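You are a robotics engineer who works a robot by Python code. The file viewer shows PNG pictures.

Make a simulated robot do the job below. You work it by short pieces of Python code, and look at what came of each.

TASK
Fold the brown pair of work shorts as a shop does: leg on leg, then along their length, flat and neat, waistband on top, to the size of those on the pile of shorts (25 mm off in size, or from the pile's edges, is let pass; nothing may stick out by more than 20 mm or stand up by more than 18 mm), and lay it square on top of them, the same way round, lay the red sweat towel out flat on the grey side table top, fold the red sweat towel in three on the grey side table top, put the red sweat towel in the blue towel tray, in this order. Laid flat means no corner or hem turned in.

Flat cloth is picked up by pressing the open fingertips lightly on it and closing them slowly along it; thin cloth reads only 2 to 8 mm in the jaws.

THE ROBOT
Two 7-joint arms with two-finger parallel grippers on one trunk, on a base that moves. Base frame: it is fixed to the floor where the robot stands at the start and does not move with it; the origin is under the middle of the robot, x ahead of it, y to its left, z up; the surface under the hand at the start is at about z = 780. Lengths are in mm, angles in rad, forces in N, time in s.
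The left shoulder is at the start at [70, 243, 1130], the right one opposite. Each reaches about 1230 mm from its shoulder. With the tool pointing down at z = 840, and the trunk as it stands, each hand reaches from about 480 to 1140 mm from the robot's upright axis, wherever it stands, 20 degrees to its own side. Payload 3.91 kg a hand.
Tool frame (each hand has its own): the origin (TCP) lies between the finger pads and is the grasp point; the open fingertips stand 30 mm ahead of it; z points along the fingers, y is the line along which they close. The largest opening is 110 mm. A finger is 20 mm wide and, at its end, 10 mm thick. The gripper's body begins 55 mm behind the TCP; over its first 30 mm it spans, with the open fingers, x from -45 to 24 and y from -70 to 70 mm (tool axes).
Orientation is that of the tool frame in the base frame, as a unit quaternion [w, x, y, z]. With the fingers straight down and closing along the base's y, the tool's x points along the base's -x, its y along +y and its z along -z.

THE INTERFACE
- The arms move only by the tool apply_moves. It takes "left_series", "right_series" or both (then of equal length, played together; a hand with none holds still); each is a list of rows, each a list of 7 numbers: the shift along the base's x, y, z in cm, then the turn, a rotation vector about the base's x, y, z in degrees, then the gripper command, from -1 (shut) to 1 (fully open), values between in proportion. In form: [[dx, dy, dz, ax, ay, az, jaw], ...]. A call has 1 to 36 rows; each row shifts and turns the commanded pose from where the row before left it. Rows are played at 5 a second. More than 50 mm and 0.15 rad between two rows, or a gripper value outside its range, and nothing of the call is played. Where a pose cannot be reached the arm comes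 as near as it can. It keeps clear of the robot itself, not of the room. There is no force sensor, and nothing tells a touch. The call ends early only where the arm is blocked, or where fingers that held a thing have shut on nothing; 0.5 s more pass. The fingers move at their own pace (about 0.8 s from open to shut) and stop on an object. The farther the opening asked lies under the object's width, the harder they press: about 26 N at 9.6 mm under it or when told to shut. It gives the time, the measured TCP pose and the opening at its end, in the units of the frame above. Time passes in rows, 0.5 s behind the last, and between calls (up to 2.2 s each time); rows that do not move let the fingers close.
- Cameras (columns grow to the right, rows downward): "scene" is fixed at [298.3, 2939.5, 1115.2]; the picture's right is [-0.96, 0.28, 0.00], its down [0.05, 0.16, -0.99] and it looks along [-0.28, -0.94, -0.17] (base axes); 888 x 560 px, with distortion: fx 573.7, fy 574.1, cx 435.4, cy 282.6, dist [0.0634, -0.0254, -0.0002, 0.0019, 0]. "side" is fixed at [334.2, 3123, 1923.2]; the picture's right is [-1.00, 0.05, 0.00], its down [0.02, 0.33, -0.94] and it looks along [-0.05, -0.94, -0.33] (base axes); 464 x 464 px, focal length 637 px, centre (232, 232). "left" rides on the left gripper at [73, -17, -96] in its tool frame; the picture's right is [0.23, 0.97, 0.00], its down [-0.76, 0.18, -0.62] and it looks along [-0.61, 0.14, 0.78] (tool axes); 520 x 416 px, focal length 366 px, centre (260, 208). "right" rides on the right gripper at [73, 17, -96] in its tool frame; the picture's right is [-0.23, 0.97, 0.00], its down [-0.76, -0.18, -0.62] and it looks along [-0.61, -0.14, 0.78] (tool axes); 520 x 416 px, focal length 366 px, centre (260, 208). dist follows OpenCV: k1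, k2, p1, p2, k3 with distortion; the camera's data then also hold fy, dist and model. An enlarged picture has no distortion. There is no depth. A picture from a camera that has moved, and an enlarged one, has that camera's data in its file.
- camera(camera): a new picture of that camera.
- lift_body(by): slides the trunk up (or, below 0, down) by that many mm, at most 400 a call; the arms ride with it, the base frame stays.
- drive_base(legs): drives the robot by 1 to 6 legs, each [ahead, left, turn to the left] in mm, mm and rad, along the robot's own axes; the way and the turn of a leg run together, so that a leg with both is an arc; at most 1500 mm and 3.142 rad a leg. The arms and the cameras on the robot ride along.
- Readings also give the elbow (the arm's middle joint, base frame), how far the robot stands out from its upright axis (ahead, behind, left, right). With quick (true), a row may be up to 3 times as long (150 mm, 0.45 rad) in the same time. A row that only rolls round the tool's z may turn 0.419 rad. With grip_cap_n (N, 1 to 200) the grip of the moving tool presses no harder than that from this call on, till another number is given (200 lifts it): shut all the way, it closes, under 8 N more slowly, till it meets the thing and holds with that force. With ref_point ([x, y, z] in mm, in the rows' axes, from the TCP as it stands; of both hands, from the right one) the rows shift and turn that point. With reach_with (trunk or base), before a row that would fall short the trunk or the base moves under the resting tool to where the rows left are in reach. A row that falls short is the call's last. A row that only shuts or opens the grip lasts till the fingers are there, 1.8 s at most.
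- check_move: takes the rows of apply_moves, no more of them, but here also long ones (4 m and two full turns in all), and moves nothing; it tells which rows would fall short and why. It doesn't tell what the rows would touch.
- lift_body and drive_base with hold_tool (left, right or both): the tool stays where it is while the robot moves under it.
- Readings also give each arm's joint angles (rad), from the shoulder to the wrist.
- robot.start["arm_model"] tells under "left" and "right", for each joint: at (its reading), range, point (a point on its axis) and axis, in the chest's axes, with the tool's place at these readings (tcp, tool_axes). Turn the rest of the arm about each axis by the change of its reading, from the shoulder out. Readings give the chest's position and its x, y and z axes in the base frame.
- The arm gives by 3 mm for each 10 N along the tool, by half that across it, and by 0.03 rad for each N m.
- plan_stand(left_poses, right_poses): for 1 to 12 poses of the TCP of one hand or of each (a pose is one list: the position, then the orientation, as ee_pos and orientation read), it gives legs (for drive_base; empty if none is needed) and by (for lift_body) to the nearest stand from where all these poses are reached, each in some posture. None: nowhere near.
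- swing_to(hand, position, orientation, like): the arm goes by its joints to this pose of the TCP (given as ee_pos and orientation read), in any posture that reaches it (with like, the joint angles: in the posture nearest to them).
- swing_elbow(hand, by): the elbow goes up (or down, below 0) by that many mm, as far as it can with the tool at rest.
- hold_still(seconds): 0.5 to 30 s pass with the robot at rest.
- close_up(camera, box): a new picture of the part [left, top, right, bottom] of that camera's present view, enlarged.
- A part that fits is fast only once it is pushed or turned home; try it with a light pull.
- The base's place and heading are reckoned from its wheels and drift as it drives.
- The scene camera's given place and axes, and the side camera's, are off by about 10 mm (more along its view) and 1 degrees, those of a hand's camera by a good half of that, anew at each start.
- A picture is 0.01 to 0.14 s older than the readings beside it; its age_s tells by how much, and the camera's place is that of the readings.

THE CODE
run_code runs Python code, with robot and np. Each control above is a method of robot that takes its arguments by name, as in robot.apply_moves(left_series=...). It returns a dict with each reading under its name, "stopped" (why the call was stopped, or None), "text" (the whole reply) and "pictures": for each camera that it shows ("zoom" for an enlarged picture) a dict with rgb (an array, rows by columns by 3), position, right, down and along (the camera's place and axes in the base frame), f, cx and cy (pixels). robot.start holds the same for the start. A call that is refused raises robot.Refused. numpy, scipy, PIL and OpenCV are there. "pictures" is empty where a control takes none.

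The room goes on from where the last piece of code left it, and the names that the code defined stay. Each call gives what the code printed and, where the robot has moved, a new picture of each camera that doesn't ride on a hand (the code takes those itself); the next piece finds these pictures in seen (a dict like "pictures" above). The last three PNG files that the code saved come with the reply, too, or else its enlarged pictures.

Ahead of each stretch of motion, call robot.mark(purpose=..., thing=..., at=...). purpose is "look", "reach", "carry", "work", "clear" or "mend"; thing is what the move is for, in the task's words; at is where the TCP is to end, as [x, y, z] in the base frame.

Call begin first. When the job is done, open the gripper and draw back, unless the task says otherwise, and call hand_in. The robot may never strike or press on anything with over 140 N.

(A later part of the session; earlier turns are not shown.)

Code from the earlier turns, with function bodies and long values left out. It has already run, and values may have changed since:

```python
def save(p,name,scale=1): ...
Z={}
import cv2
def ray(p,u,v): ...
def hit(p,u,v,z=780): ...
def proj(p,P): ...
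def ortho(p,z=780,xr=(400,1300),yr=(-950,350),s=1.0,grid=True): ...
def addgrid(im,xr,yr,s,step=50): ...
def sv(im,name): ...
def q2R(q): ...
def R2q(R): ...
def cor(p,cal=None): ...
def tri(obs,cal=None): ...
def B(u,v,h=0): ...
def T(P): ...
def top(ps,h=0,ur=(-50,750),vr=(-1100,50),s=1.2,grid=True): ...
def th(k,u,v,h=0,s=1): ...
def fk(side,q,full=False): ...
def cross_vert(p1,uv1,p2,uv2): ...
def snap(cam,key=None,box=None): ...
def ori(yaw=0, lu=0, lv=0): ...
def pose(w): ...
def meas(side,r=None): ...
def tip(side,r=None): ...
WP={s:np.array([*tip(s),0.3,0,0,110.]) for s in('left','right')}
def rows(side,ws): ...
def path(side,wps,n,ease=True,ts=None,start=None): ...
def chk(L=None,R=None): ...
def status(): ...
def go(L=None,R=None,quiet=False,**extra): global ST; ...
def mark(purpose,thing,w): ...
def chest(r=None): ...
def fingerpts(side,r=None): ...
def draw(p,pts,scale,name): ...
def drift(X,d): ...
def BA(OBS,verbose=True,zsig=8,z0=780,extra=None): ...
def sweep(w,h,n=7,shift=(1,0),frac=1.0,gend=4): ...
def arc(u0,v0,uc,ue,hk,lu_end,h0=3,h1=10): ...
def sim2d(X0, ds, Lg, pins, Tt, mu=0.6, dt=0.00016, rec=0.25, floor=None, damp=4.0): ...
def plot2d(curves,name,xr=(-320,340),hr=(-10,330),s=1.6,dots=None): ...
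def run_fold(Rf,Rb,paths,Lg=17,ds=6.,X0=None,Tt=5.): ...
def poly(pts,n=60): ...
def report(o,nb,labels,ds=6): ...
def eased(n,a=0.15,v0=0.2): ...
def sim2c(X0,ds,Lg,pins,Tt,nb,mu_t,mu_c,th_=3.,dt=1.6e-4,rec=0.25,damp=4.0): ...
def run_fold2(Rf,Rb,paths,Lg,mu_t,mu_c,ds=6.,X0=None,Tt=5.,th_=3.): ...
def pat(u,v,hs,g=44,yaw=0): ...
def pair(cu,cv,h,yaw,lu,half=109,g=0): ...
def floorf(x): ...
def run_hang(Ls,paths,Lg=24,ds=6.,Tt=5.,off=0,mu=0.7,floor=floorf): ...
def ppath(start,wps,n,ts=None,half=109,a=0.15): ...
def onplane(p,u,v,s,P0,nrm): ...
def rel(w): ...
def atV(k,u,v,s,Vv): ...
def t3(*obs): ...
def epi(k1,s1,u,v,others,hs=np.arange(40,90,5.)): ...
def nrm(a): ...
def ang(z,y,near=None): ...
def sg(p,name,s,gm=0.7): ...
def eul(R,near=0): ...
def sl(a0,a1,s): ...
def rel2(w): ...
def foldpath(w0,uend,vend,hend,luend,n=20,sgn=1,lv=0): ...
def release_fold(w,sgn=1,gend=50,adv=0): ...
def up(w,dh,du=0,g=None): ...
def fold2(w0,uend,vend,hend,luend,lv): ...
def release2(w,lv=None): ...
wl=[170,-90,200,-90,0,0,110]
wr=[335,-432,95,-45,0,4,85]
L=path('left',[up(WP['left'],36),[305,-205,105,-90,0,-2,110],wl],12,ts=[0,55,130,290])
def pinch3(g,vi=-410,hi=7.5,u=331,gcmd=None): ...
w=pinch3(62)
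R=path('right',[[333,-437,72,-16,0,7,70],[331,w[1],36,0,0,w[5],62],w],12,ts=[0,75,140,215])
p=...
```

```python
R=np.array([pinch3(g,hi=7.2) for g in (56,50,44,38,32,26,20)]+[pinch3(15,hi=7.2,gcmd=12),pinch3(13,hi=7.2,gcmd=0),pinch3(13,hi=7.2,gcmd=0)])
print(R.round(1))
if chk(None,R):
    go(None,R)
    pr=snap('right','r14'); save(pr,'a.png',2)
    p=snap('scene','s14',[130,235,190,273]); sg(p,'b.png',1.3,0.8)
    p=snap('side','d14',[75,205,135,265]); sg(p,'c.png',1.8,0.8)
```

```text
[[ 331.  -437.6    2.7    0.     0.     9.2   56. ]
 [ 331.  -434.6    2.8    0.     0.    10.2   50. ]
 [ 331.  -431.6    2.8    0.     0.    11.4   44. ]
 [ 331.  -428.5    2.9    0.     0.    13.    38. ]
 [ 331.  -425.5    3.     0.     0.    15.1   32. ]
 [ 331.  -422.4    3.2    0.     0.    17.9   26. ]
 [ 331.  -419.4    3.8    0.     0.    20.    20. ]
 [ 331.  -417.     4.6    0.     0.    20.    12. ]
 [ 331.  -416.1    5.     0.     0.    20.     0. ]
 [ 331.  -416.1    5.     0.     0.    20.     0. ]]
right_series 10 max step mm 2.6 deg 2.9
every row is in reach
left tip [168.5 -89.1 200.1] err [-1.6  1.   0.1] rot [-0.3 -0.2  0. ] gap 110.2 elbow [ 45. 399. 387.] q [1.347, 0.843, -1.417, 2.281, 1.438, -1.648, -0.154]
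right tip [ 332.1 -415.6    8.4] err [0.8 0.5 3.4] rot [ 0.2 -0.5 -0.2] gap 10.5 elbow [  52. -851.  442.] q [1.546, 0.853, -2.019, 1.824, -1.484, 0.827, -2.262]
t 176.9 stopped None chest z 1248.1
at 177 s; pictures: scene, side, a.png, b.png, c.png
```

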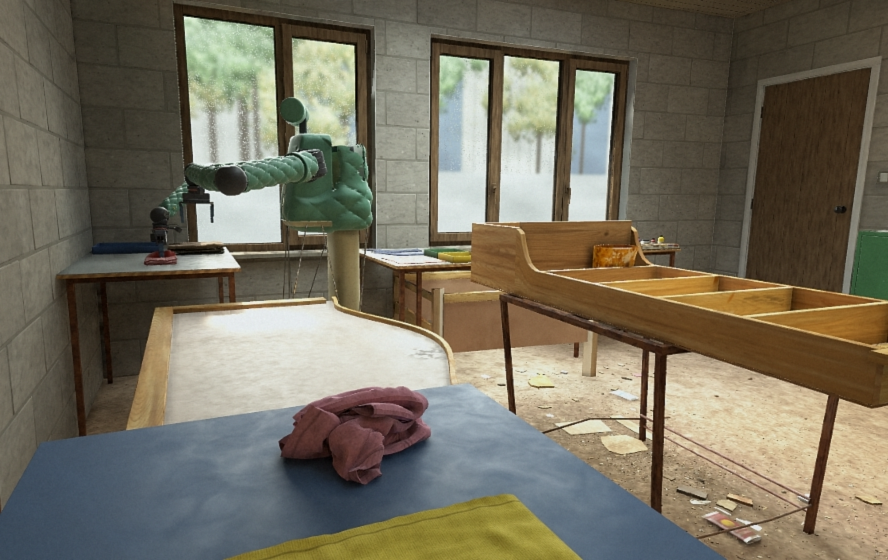

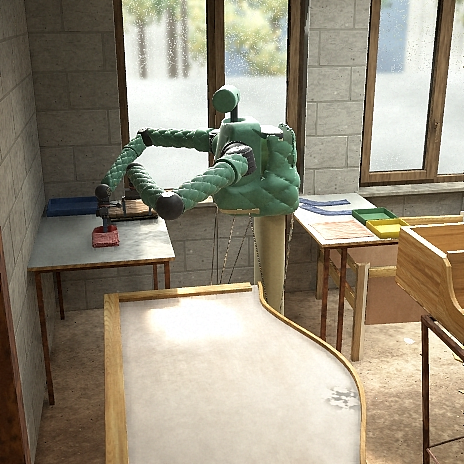

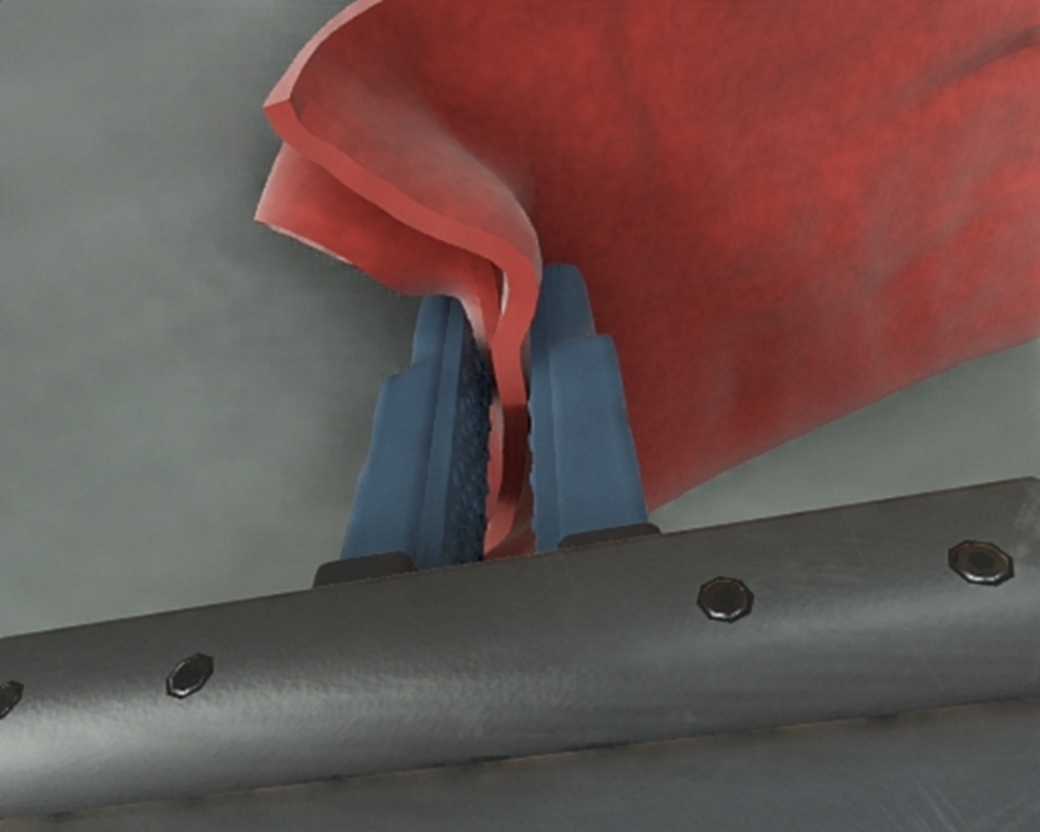

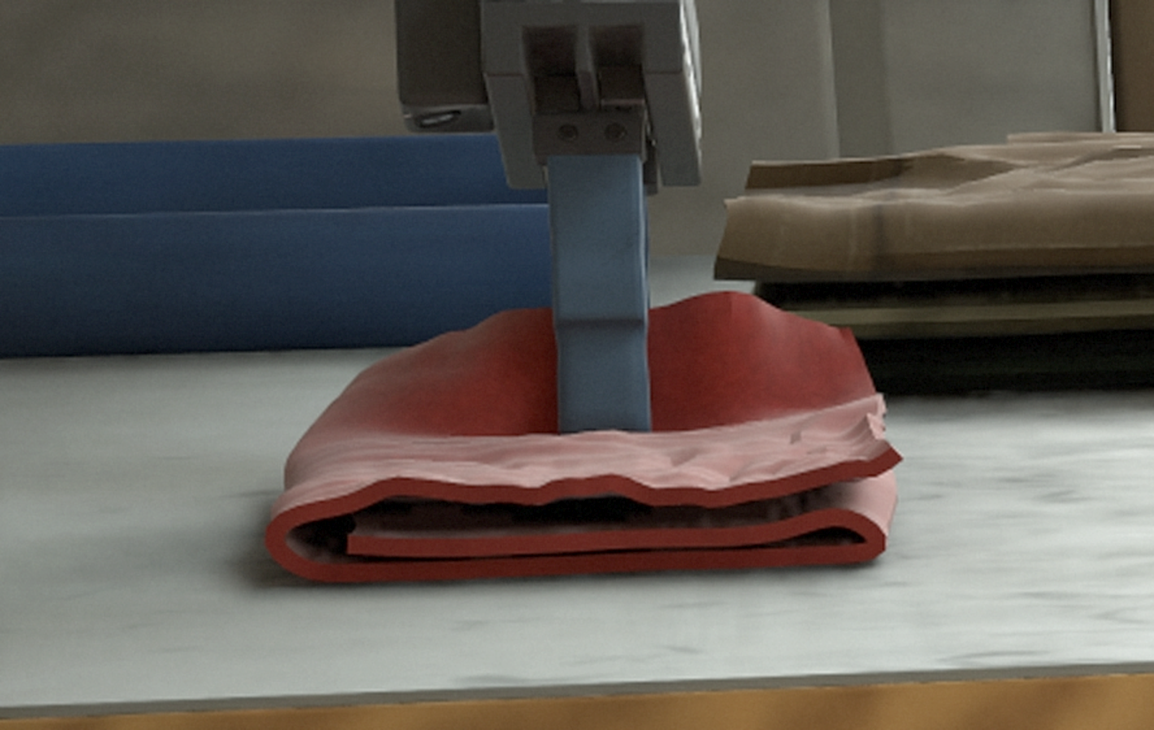

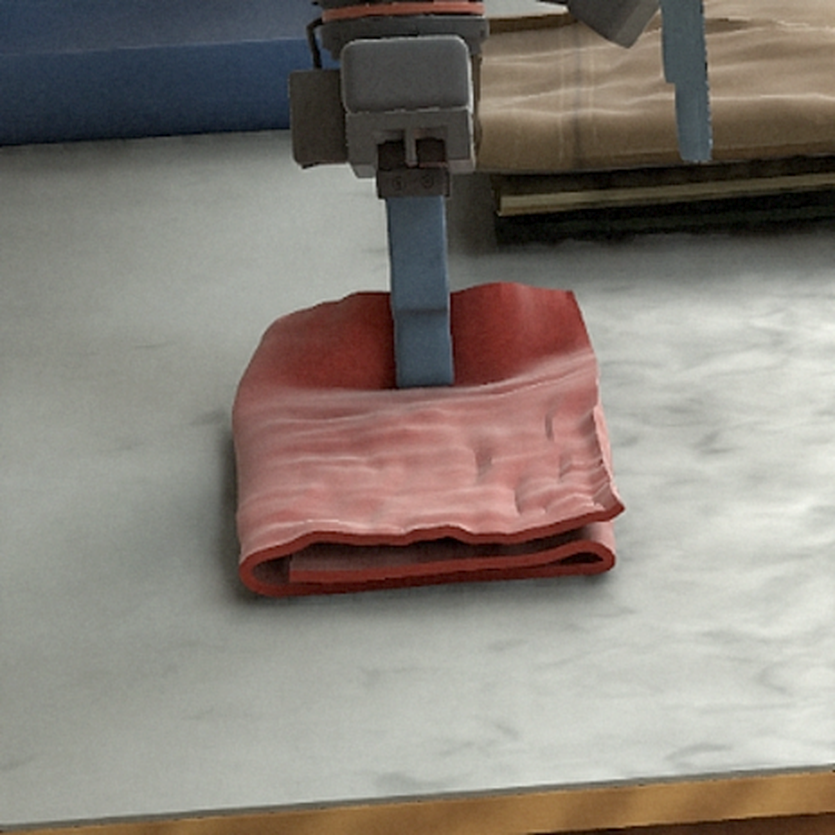

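```python
w=[345,-418,130,-4,1,16,0]
R=path('right',[[332,-414,40,0,0,20,0],w],9,ts=[0,0.33,1])
if chk(None,R):
    mark('carry','red sweat towel',[430,-920,25,-90,20,0,0]); go(None,R)
    pr=snap('right','r15'); pl=snap('left','l15')
    im=np.hstack([pl['rgb'],pr['rgb']]); sv(cv2.resize(im,None,fx=1.5,fy=1.5,interpolation=cv2.INTER_CUBIC),'a.png')
    p=snap('scene','s15',[115,215,205,275]); sg(p,'b.png',1.3,0.8)
    p=snap('side','d15',[65,185,143,263]); sg(p,'c.png',1.8,0.8)
```

```text
right_series 9 max step mm 20.0 deg 1.6
every row is in reach
left tip [168.7 -89.1 200.1] err [-1.4  1.1  0.1] rot [-0.3 -0.2  0. ] gap 110.2 elbow [ 46. 399. 394.] q [1.36, 0.845, -1.435, 2.283, 1.44, -1.637, -0.152]
right tip [ 344.6 -416.8  129.4] err [-0.3  1.2 -0.6] rot [-0.  0.  0.] gap 10.2 elbow [  46. -857.  506.] q [1.709, 0.869, -1.984, 1.887, -1.433, 1.005, -2.131]
t 179.2 stopped None chest z 1249.6
at 179 s; pictures: scene, side, a.png, b.png, c.png
```

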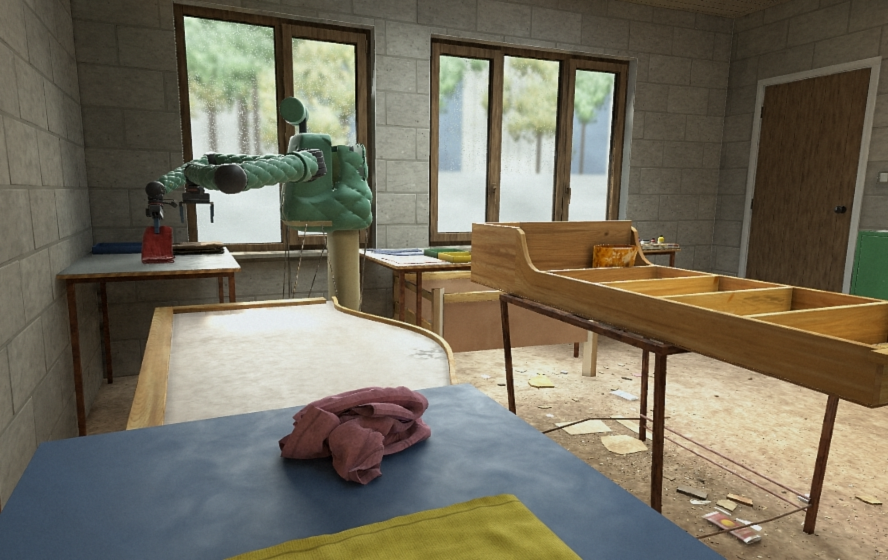

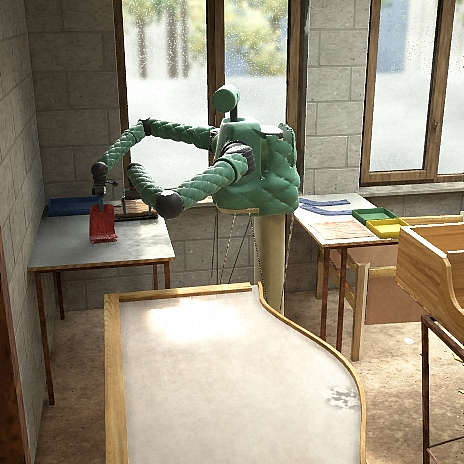

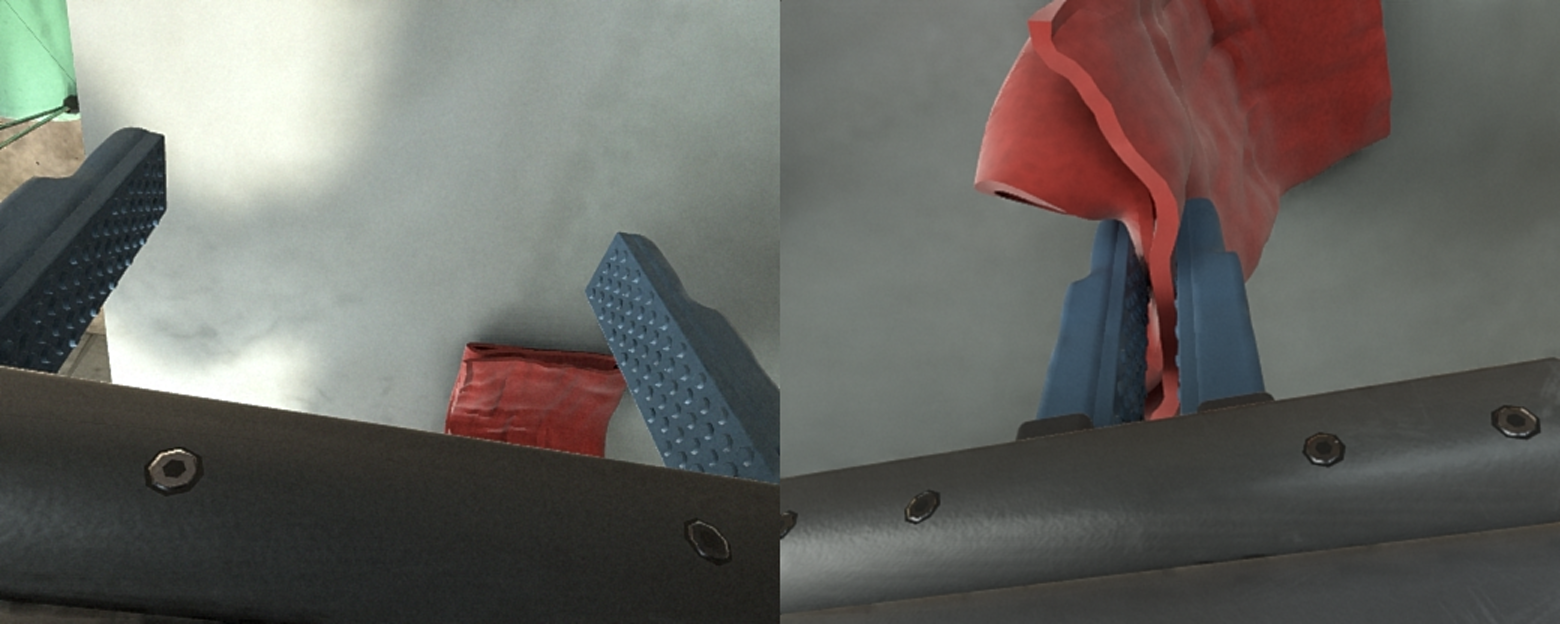

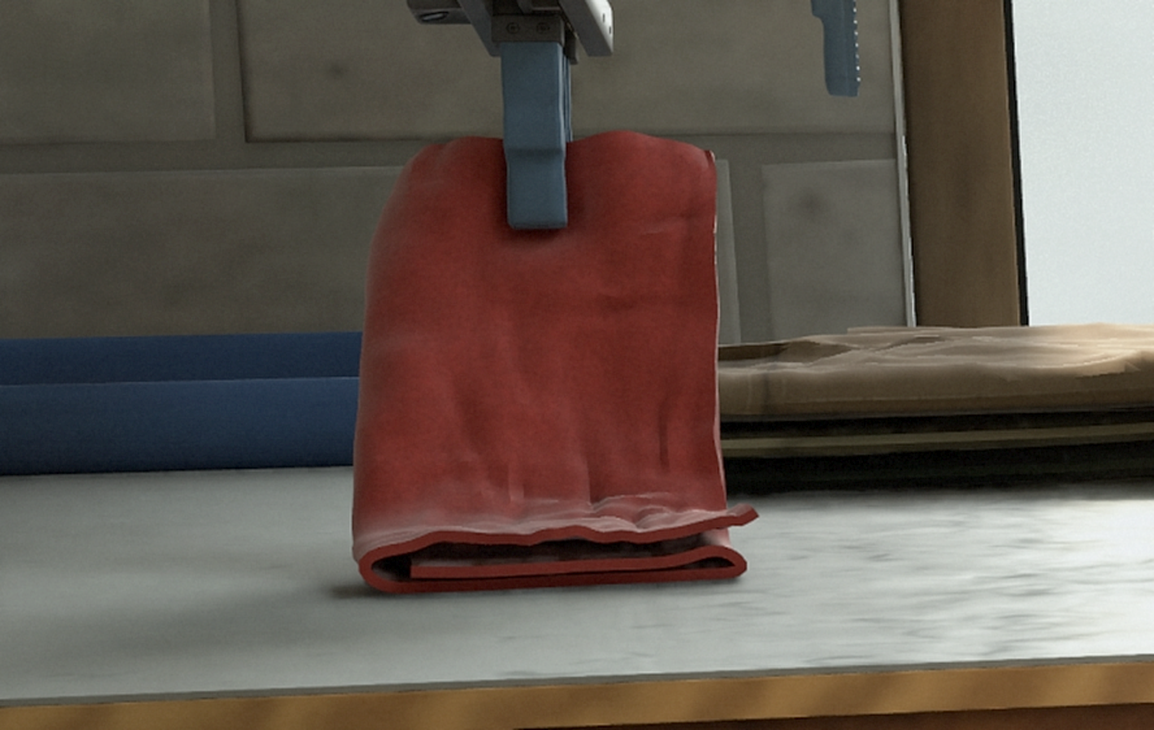

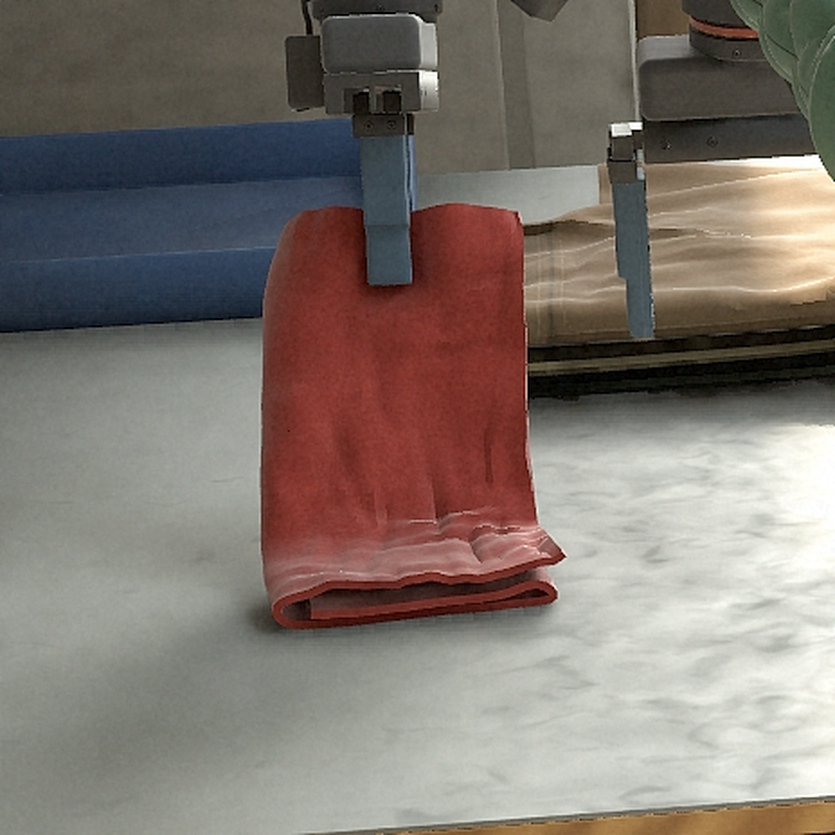

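```python
def wl_(u,v,h,yaw,lean,g=0): 
    a=np.radians(-yaw); return [u,v,h,yaw,lean*np.sin(a),lean*np.cos(a),g]
wps=[wl_(380,-445,228,-12,14),wl_(465,-595,285,-40,12),wl_(555,-795,285,-74,13),wl_(598,-920,252,-90,15)]
R=path('right',wps,26)
print(R.round(0)[::3])
if chk(None,R):
    go(None,R)
    pr=snap('right','r16'); save(pr,'a.png',2)
    p=snap('scene','s16',[75,175,195,275]); sg(p,'b.png',1.3,0.7)
    p=snap('side','d16',[25,140,115,230]); sg(p,'c.png',1.8,0.7)
```

```text
[[ 347. -418.  139.   -4.    1.   16.    0.]
 [ 370. -435.  211.   -9.    2.   14.    0.]
 [ 403. -477.  253.  -19.    4.   12.    0.]
 [ 443. -551.  280.  -32.    6.   10.    0.]
 [ 480. -624.  285.  -45.    8.    8.    0.]
 [ 514. -698.  285.  -58.   10.    6.    0.]
 [ 546. -772.  285.  -71.   12.    4.    0.]
 [ 574. -846.  277.  -81.   14.    2.    0.]
 [ 596. -913.  255.  -89.   15.    0.    0.]]
right_series 26 max step mm 29.8 deg 4.7
every row is in reach
left tip [168.7 -89.9 200.1] err [-1.4  0.3  0.1] rot [-0.3 -0.2  0. ] gap 110.2 elbow [ 45. 400. 393.] q [1.361, 0.848, -1.435, 2.285, 1.44, -1.635, -0.152]
right tip [ 598.8 -919.7  251.8] err [ 0.8  0.5 -0.2] rot [-0.3 -0.  -0.1] gap 9.9 elbow [  34. -865.  528.] q [1.773, 0.89, -1.995, 0.897, -1.304, 1.175, -1.6]
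t 185.4 stopped None chest z 1249.1
at 186 s; pictures: scene, side, a.png, b.png, c.png
```

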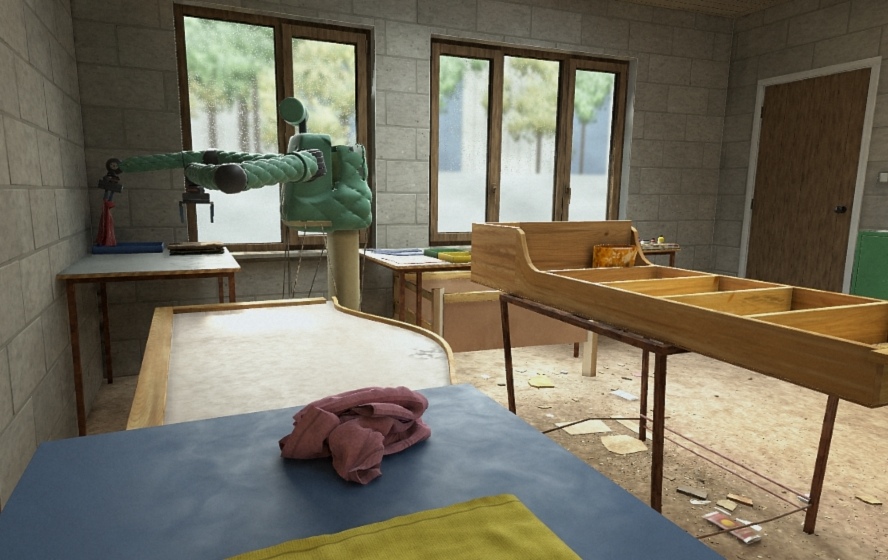

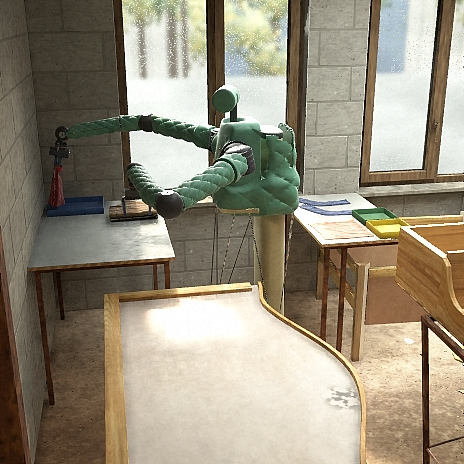

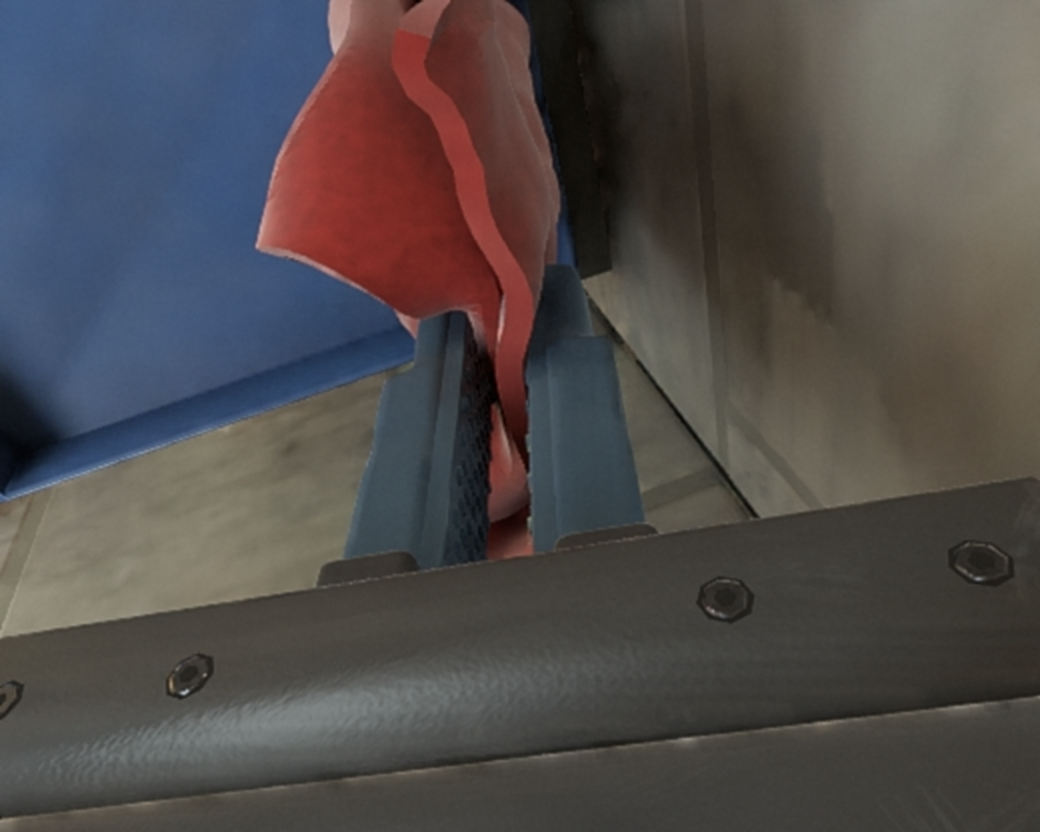

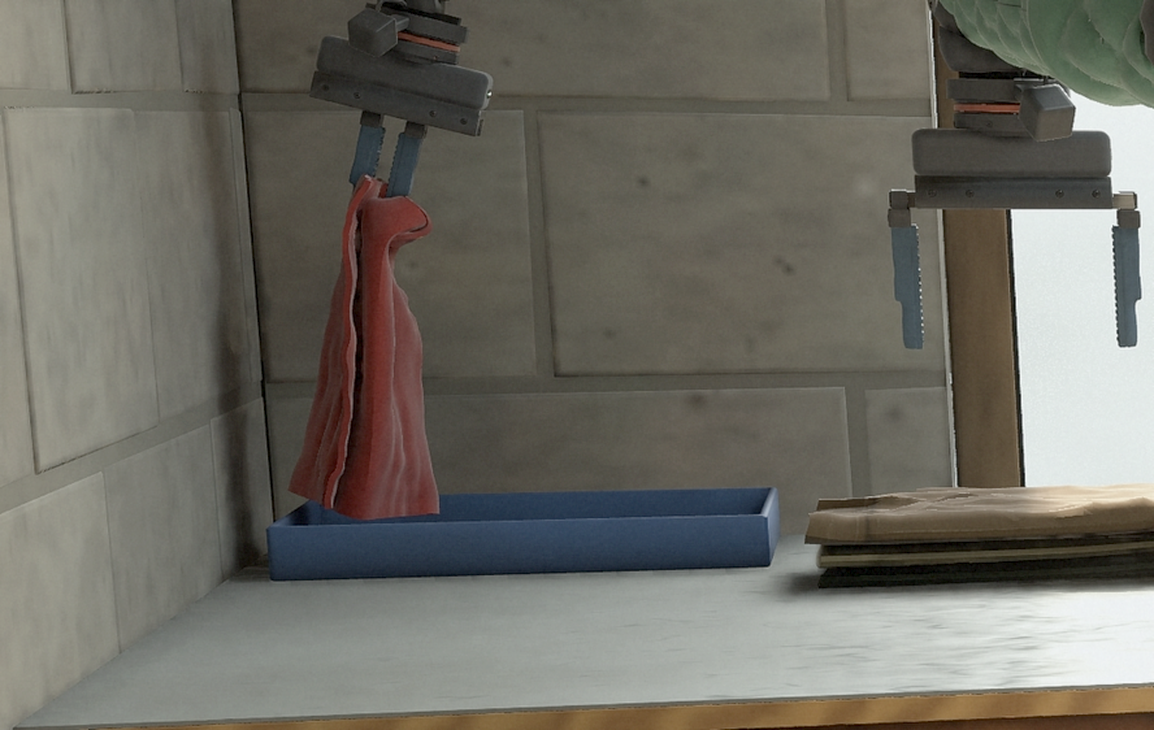

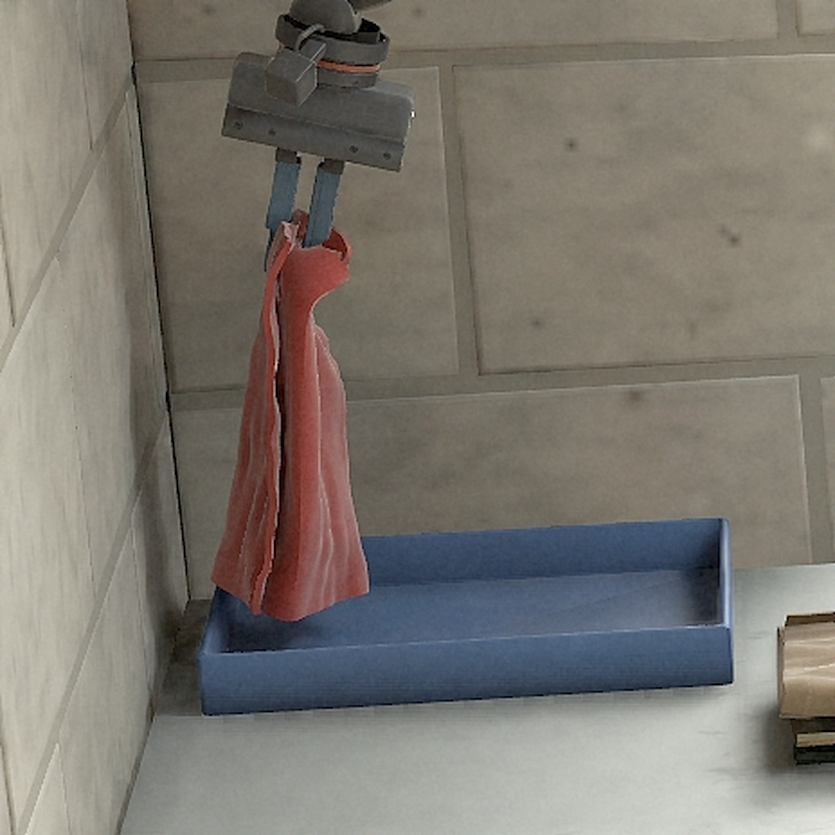

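```python
print('near rim',t3(('s16',1.3,439,513),('d16',1.8,369,591)),atV('s16',439,513,1.3,-915))
print('far rim',t3(('s16',1.3,289,490),('d16',1.8,212,580)),atV('s16',289,490,1.3,-915))
print('hem corner',t3(('s16',1.3,327,507),('d16',1.8,256,613)))
print('crease1 bottom',t3(('s16',1.3,362,518),('d16',1.8,292,621)))
sv(top([Z['r16']],39,(300,720),(-1100,-740),2),'a.png')
p=snap('scene','s16z',[88,195,128,255]); sg(p,'b.png',1.6,0.6)
p=snap('side','d16z',[38,160,78,215]); sg(p,'c.png',1.9,0.65)
```

```text
near rim [ 571.1 -936.5   34.6] [ 568.9 -915.    36.5]
far rim [ 665.8 -904.6   57.4] [ 666.9 -915.    56.6]
hem corner [ 635.9 -854.1   48.2]
crease1 bottom [ 615.  -864.2   38.5]
at 186 s; pictures: a.png, b.png, c.png
```

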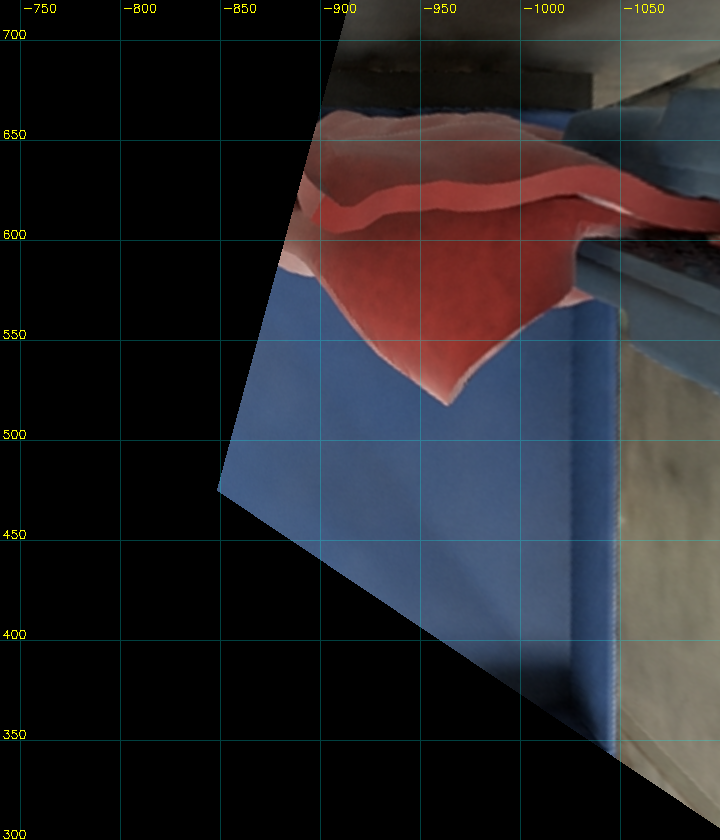

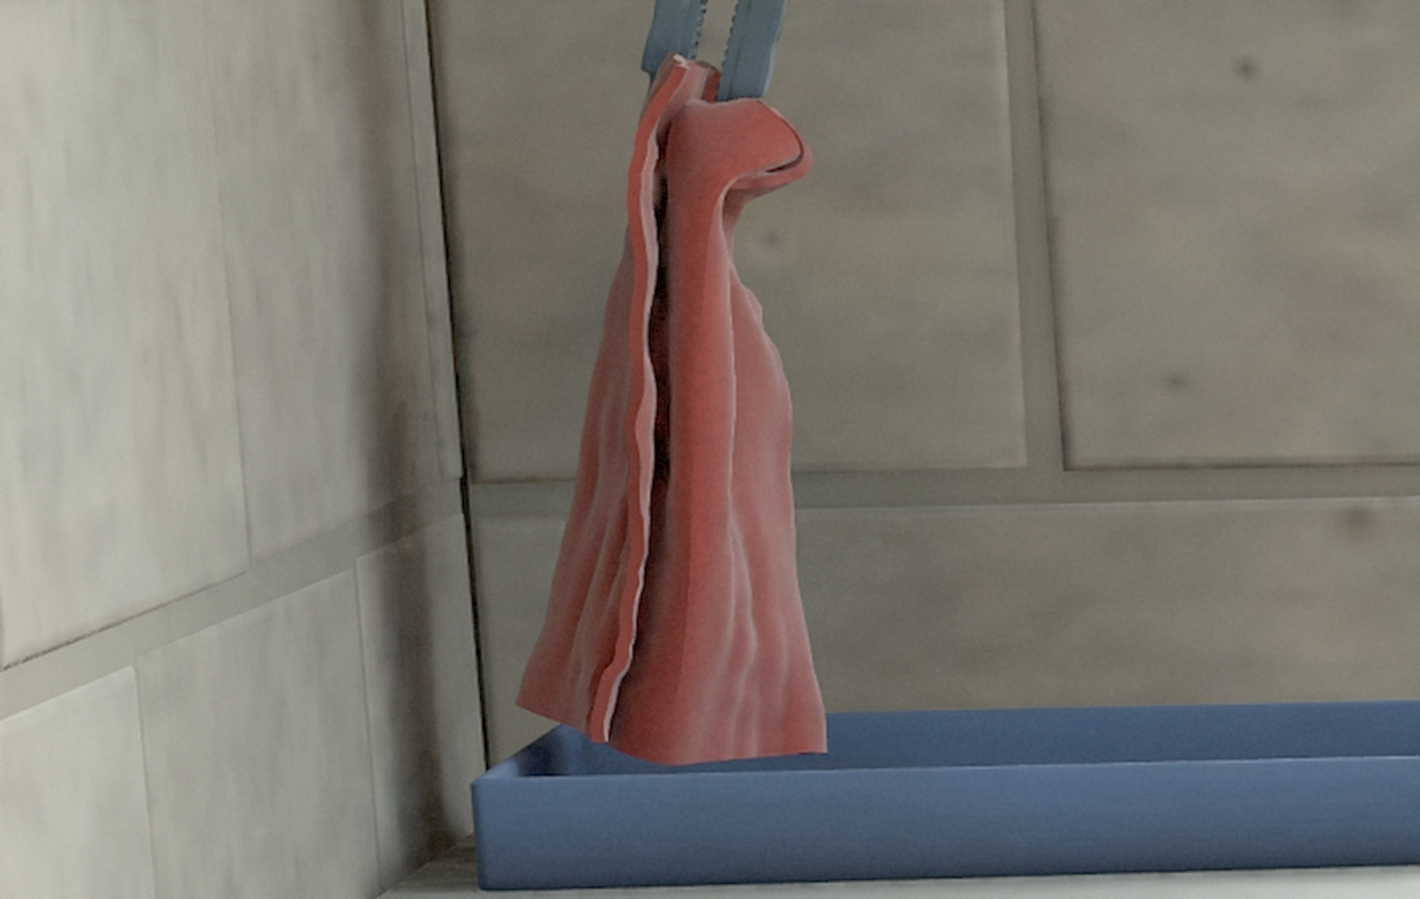

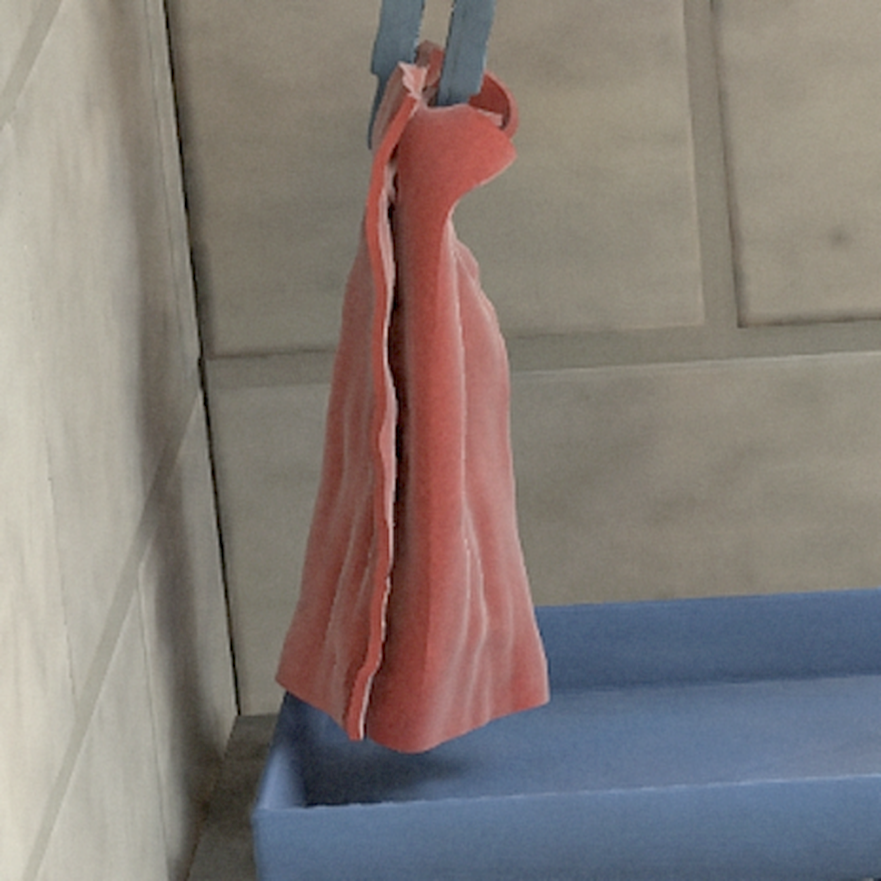

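```python
w=[598,-921,238,-90,42,0,0]
R=path('right',[w],7)
if chk(None,R):
    go(None,R)
    p=snap('scene','s17',[80,190,160,262]); sg(p,'b.png',1.3,0.6)
    p=snap('side','d17',[32,155,108,231]); sg(p,'c.png',1.9,0.65)
```

```text
right_series 7 max step mm 4.4 deg 4.8
every row is in reach
left tip [168.5 -89.7 200.3] err [-1.6  0.4  0.3] rot [-0.3 -0.2  0. ] gap 110.2 elbow [ 44. 401. 393.] q [1.361, 0.848, -1.433, 2.283, 1.442, -1.635, -0.155]
right tip [ 597.6 -921.2  238.2] err [-0.3 -0.1  0.2] rot [ 0.1  0.1 -0.4] gap 9.9 elbow [ -51. -930.  509.] q [1.772, 1.093, -2.007, 1.227, -1.518, 0.628, -1.391]
t 187.9 stopped None chest z 1248.5
at 188 s; pictures: scene, side, b.png, c.png
```

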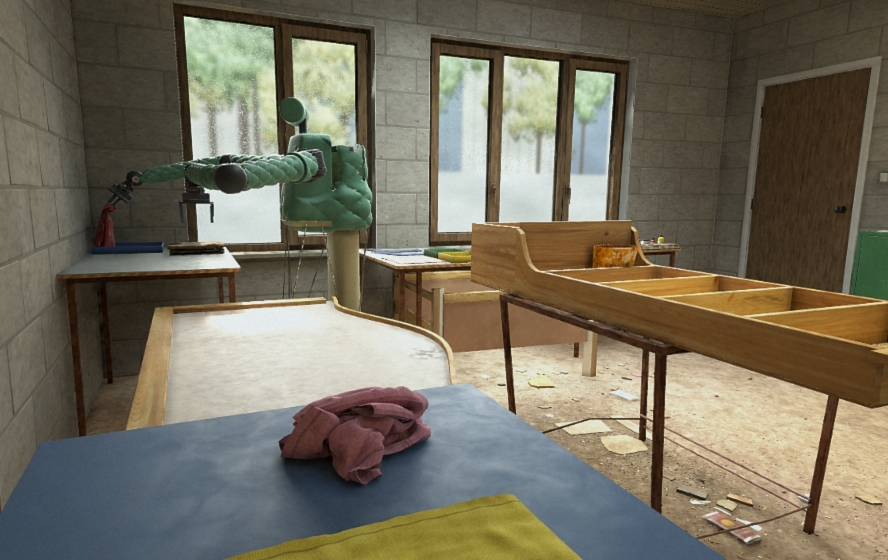

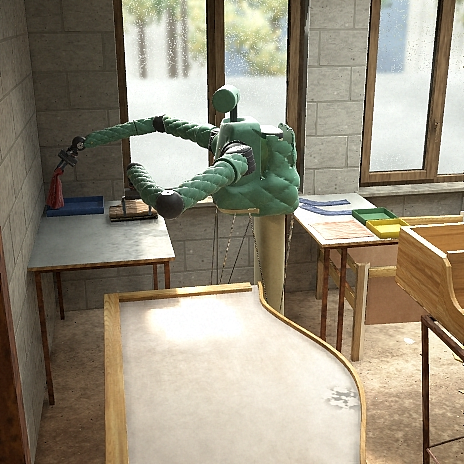

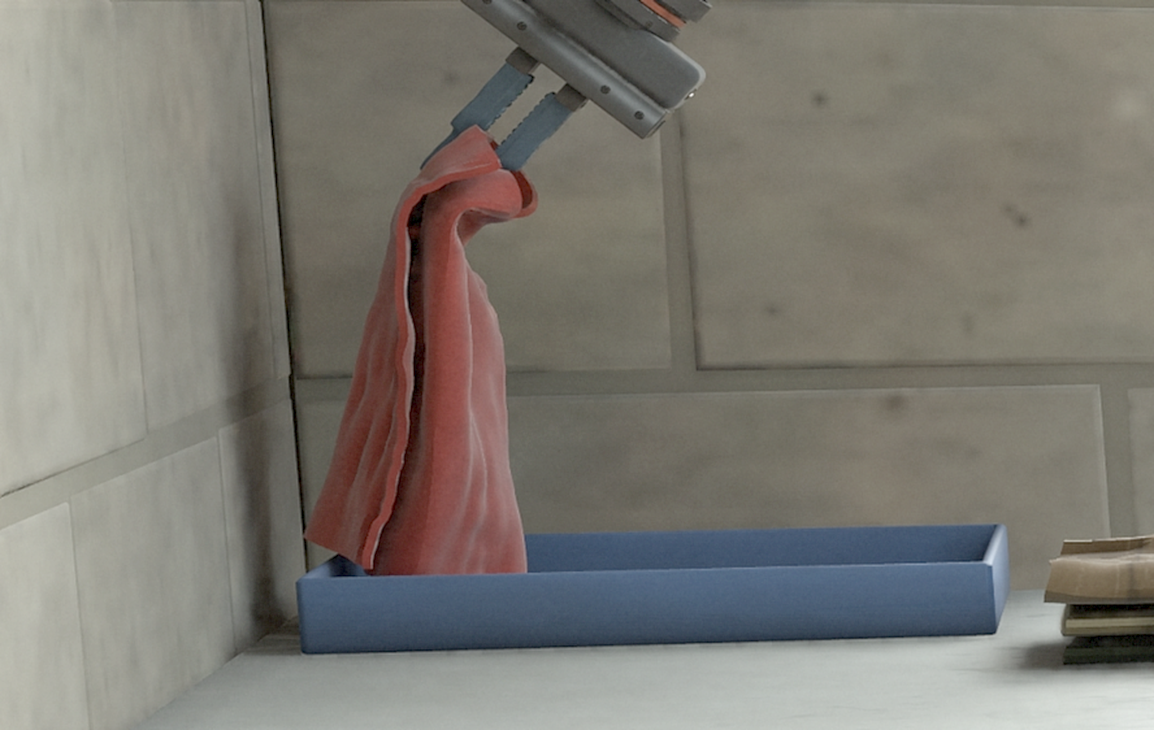

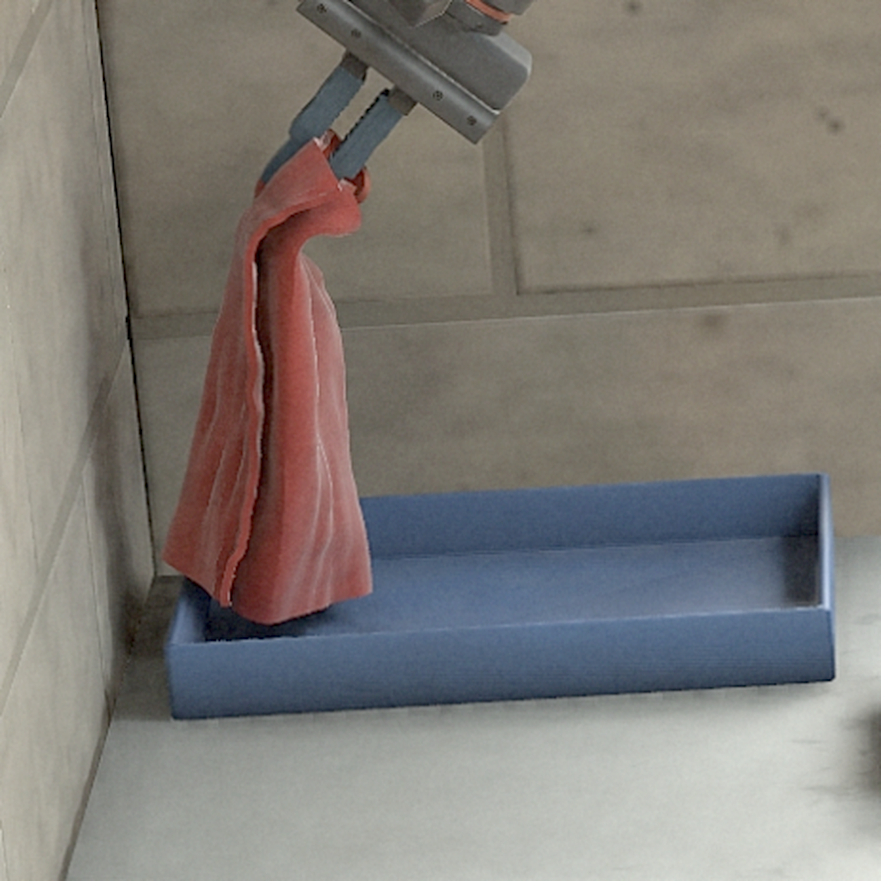

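```python
print('near rim',atV('d17',371,594,1.9,-935),atV('d17',371,594,1.9,-915))
print('far rim',t3(('s17',1.3,305,539),('d17',1.9,163,558)))
print('hem corner',t3(('s17',1.3,367,568),('d17',1.9,224,604)))
print('crease1 bottom',atV('d17',270,623,1.9,-865))
```

```text
near rim [ 577.1 -935.    19.5] [ 575.5 -915.    25.3]
far rim [ 678.4 -918.8   50.2]
hem corner [ 645.  -870.    37.8]
crease1 bottom [ 623.2 -865.    27.7]
at 188 s; pictures: none, as the robot has not moved
```

```python
wps=[[618,-921,250,-90,40,0,0],[634,-921,248,-90,37,0,0],[629,-921,235,-90,34,0,0],[600,-921,225,-90,29,0,0],[560,-921,205,-90,24,0,0],[515,-921,169,-90,22,0,0]]
R=path('right',wps,17,ts=[0,30,55,80,120,170,235])
print(R[:,[0,2,4]].round(0).tolist())
if chk(None,R):
    go(None,R)
    pr=snap('right','r18'); save(pr,'a.png',2)
    p=snap('scene','s18',[82,205,172,265]); sg(p,'b.png',1.3,0.6)
    p=snap('side','d18',[36,160,112,236]); sg(p,'c.png',1.9,0.65)
```

```text
[[601.0, 241.0, 42.0], [609.0, 247.0, 41.0], [619.0, 250.0, 40.0], [631.0, 249.0, 38.0], [633.0, 245.0, 36.0], [630.0, 236.0, 34.0], [621.0, 231.0, 32.0], [609.0, 228.0, 30.0], [596.0, 223.0, 28.0], [583.0, 218.0, 27.0], [570.0, 211.0, 25.0], [558.0, 204.0, 24.0], [547.0, 196.0, 23.0], [536.0, 188.0, 23.0], [525.0, 179.0, 22.0], [518.0, 172.0, 22.0], [515.0, 169.0, 22.0]]
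right_series 17 max step mm 13.6 deg 2.0
every row is in reach
left tip [168.6 -89.6 199.9] err [-1.5  0.6 -0.1] rot [-0.3 -0.2  0. ] gap 110.2 elbow [ 44. 401. 393.] q [1.36, 0.848, -1.435, 2.283, 1.44, -1.635, -0.155]
right tip [ 514.6 -920.2  168.2] err [-0.4  0.9 -0.8] rot [-0.1  0.  -0. ] gap 9.5 elbow [ -62. -937.  507.] q [1.78, 1.115, -2.07, 1.274, -1.449, 0.915, -1.424]
t 191.9 stopped None chest z 1249.1
at 192 s; pictures: scene, side, a.png, b.png, c.png
```

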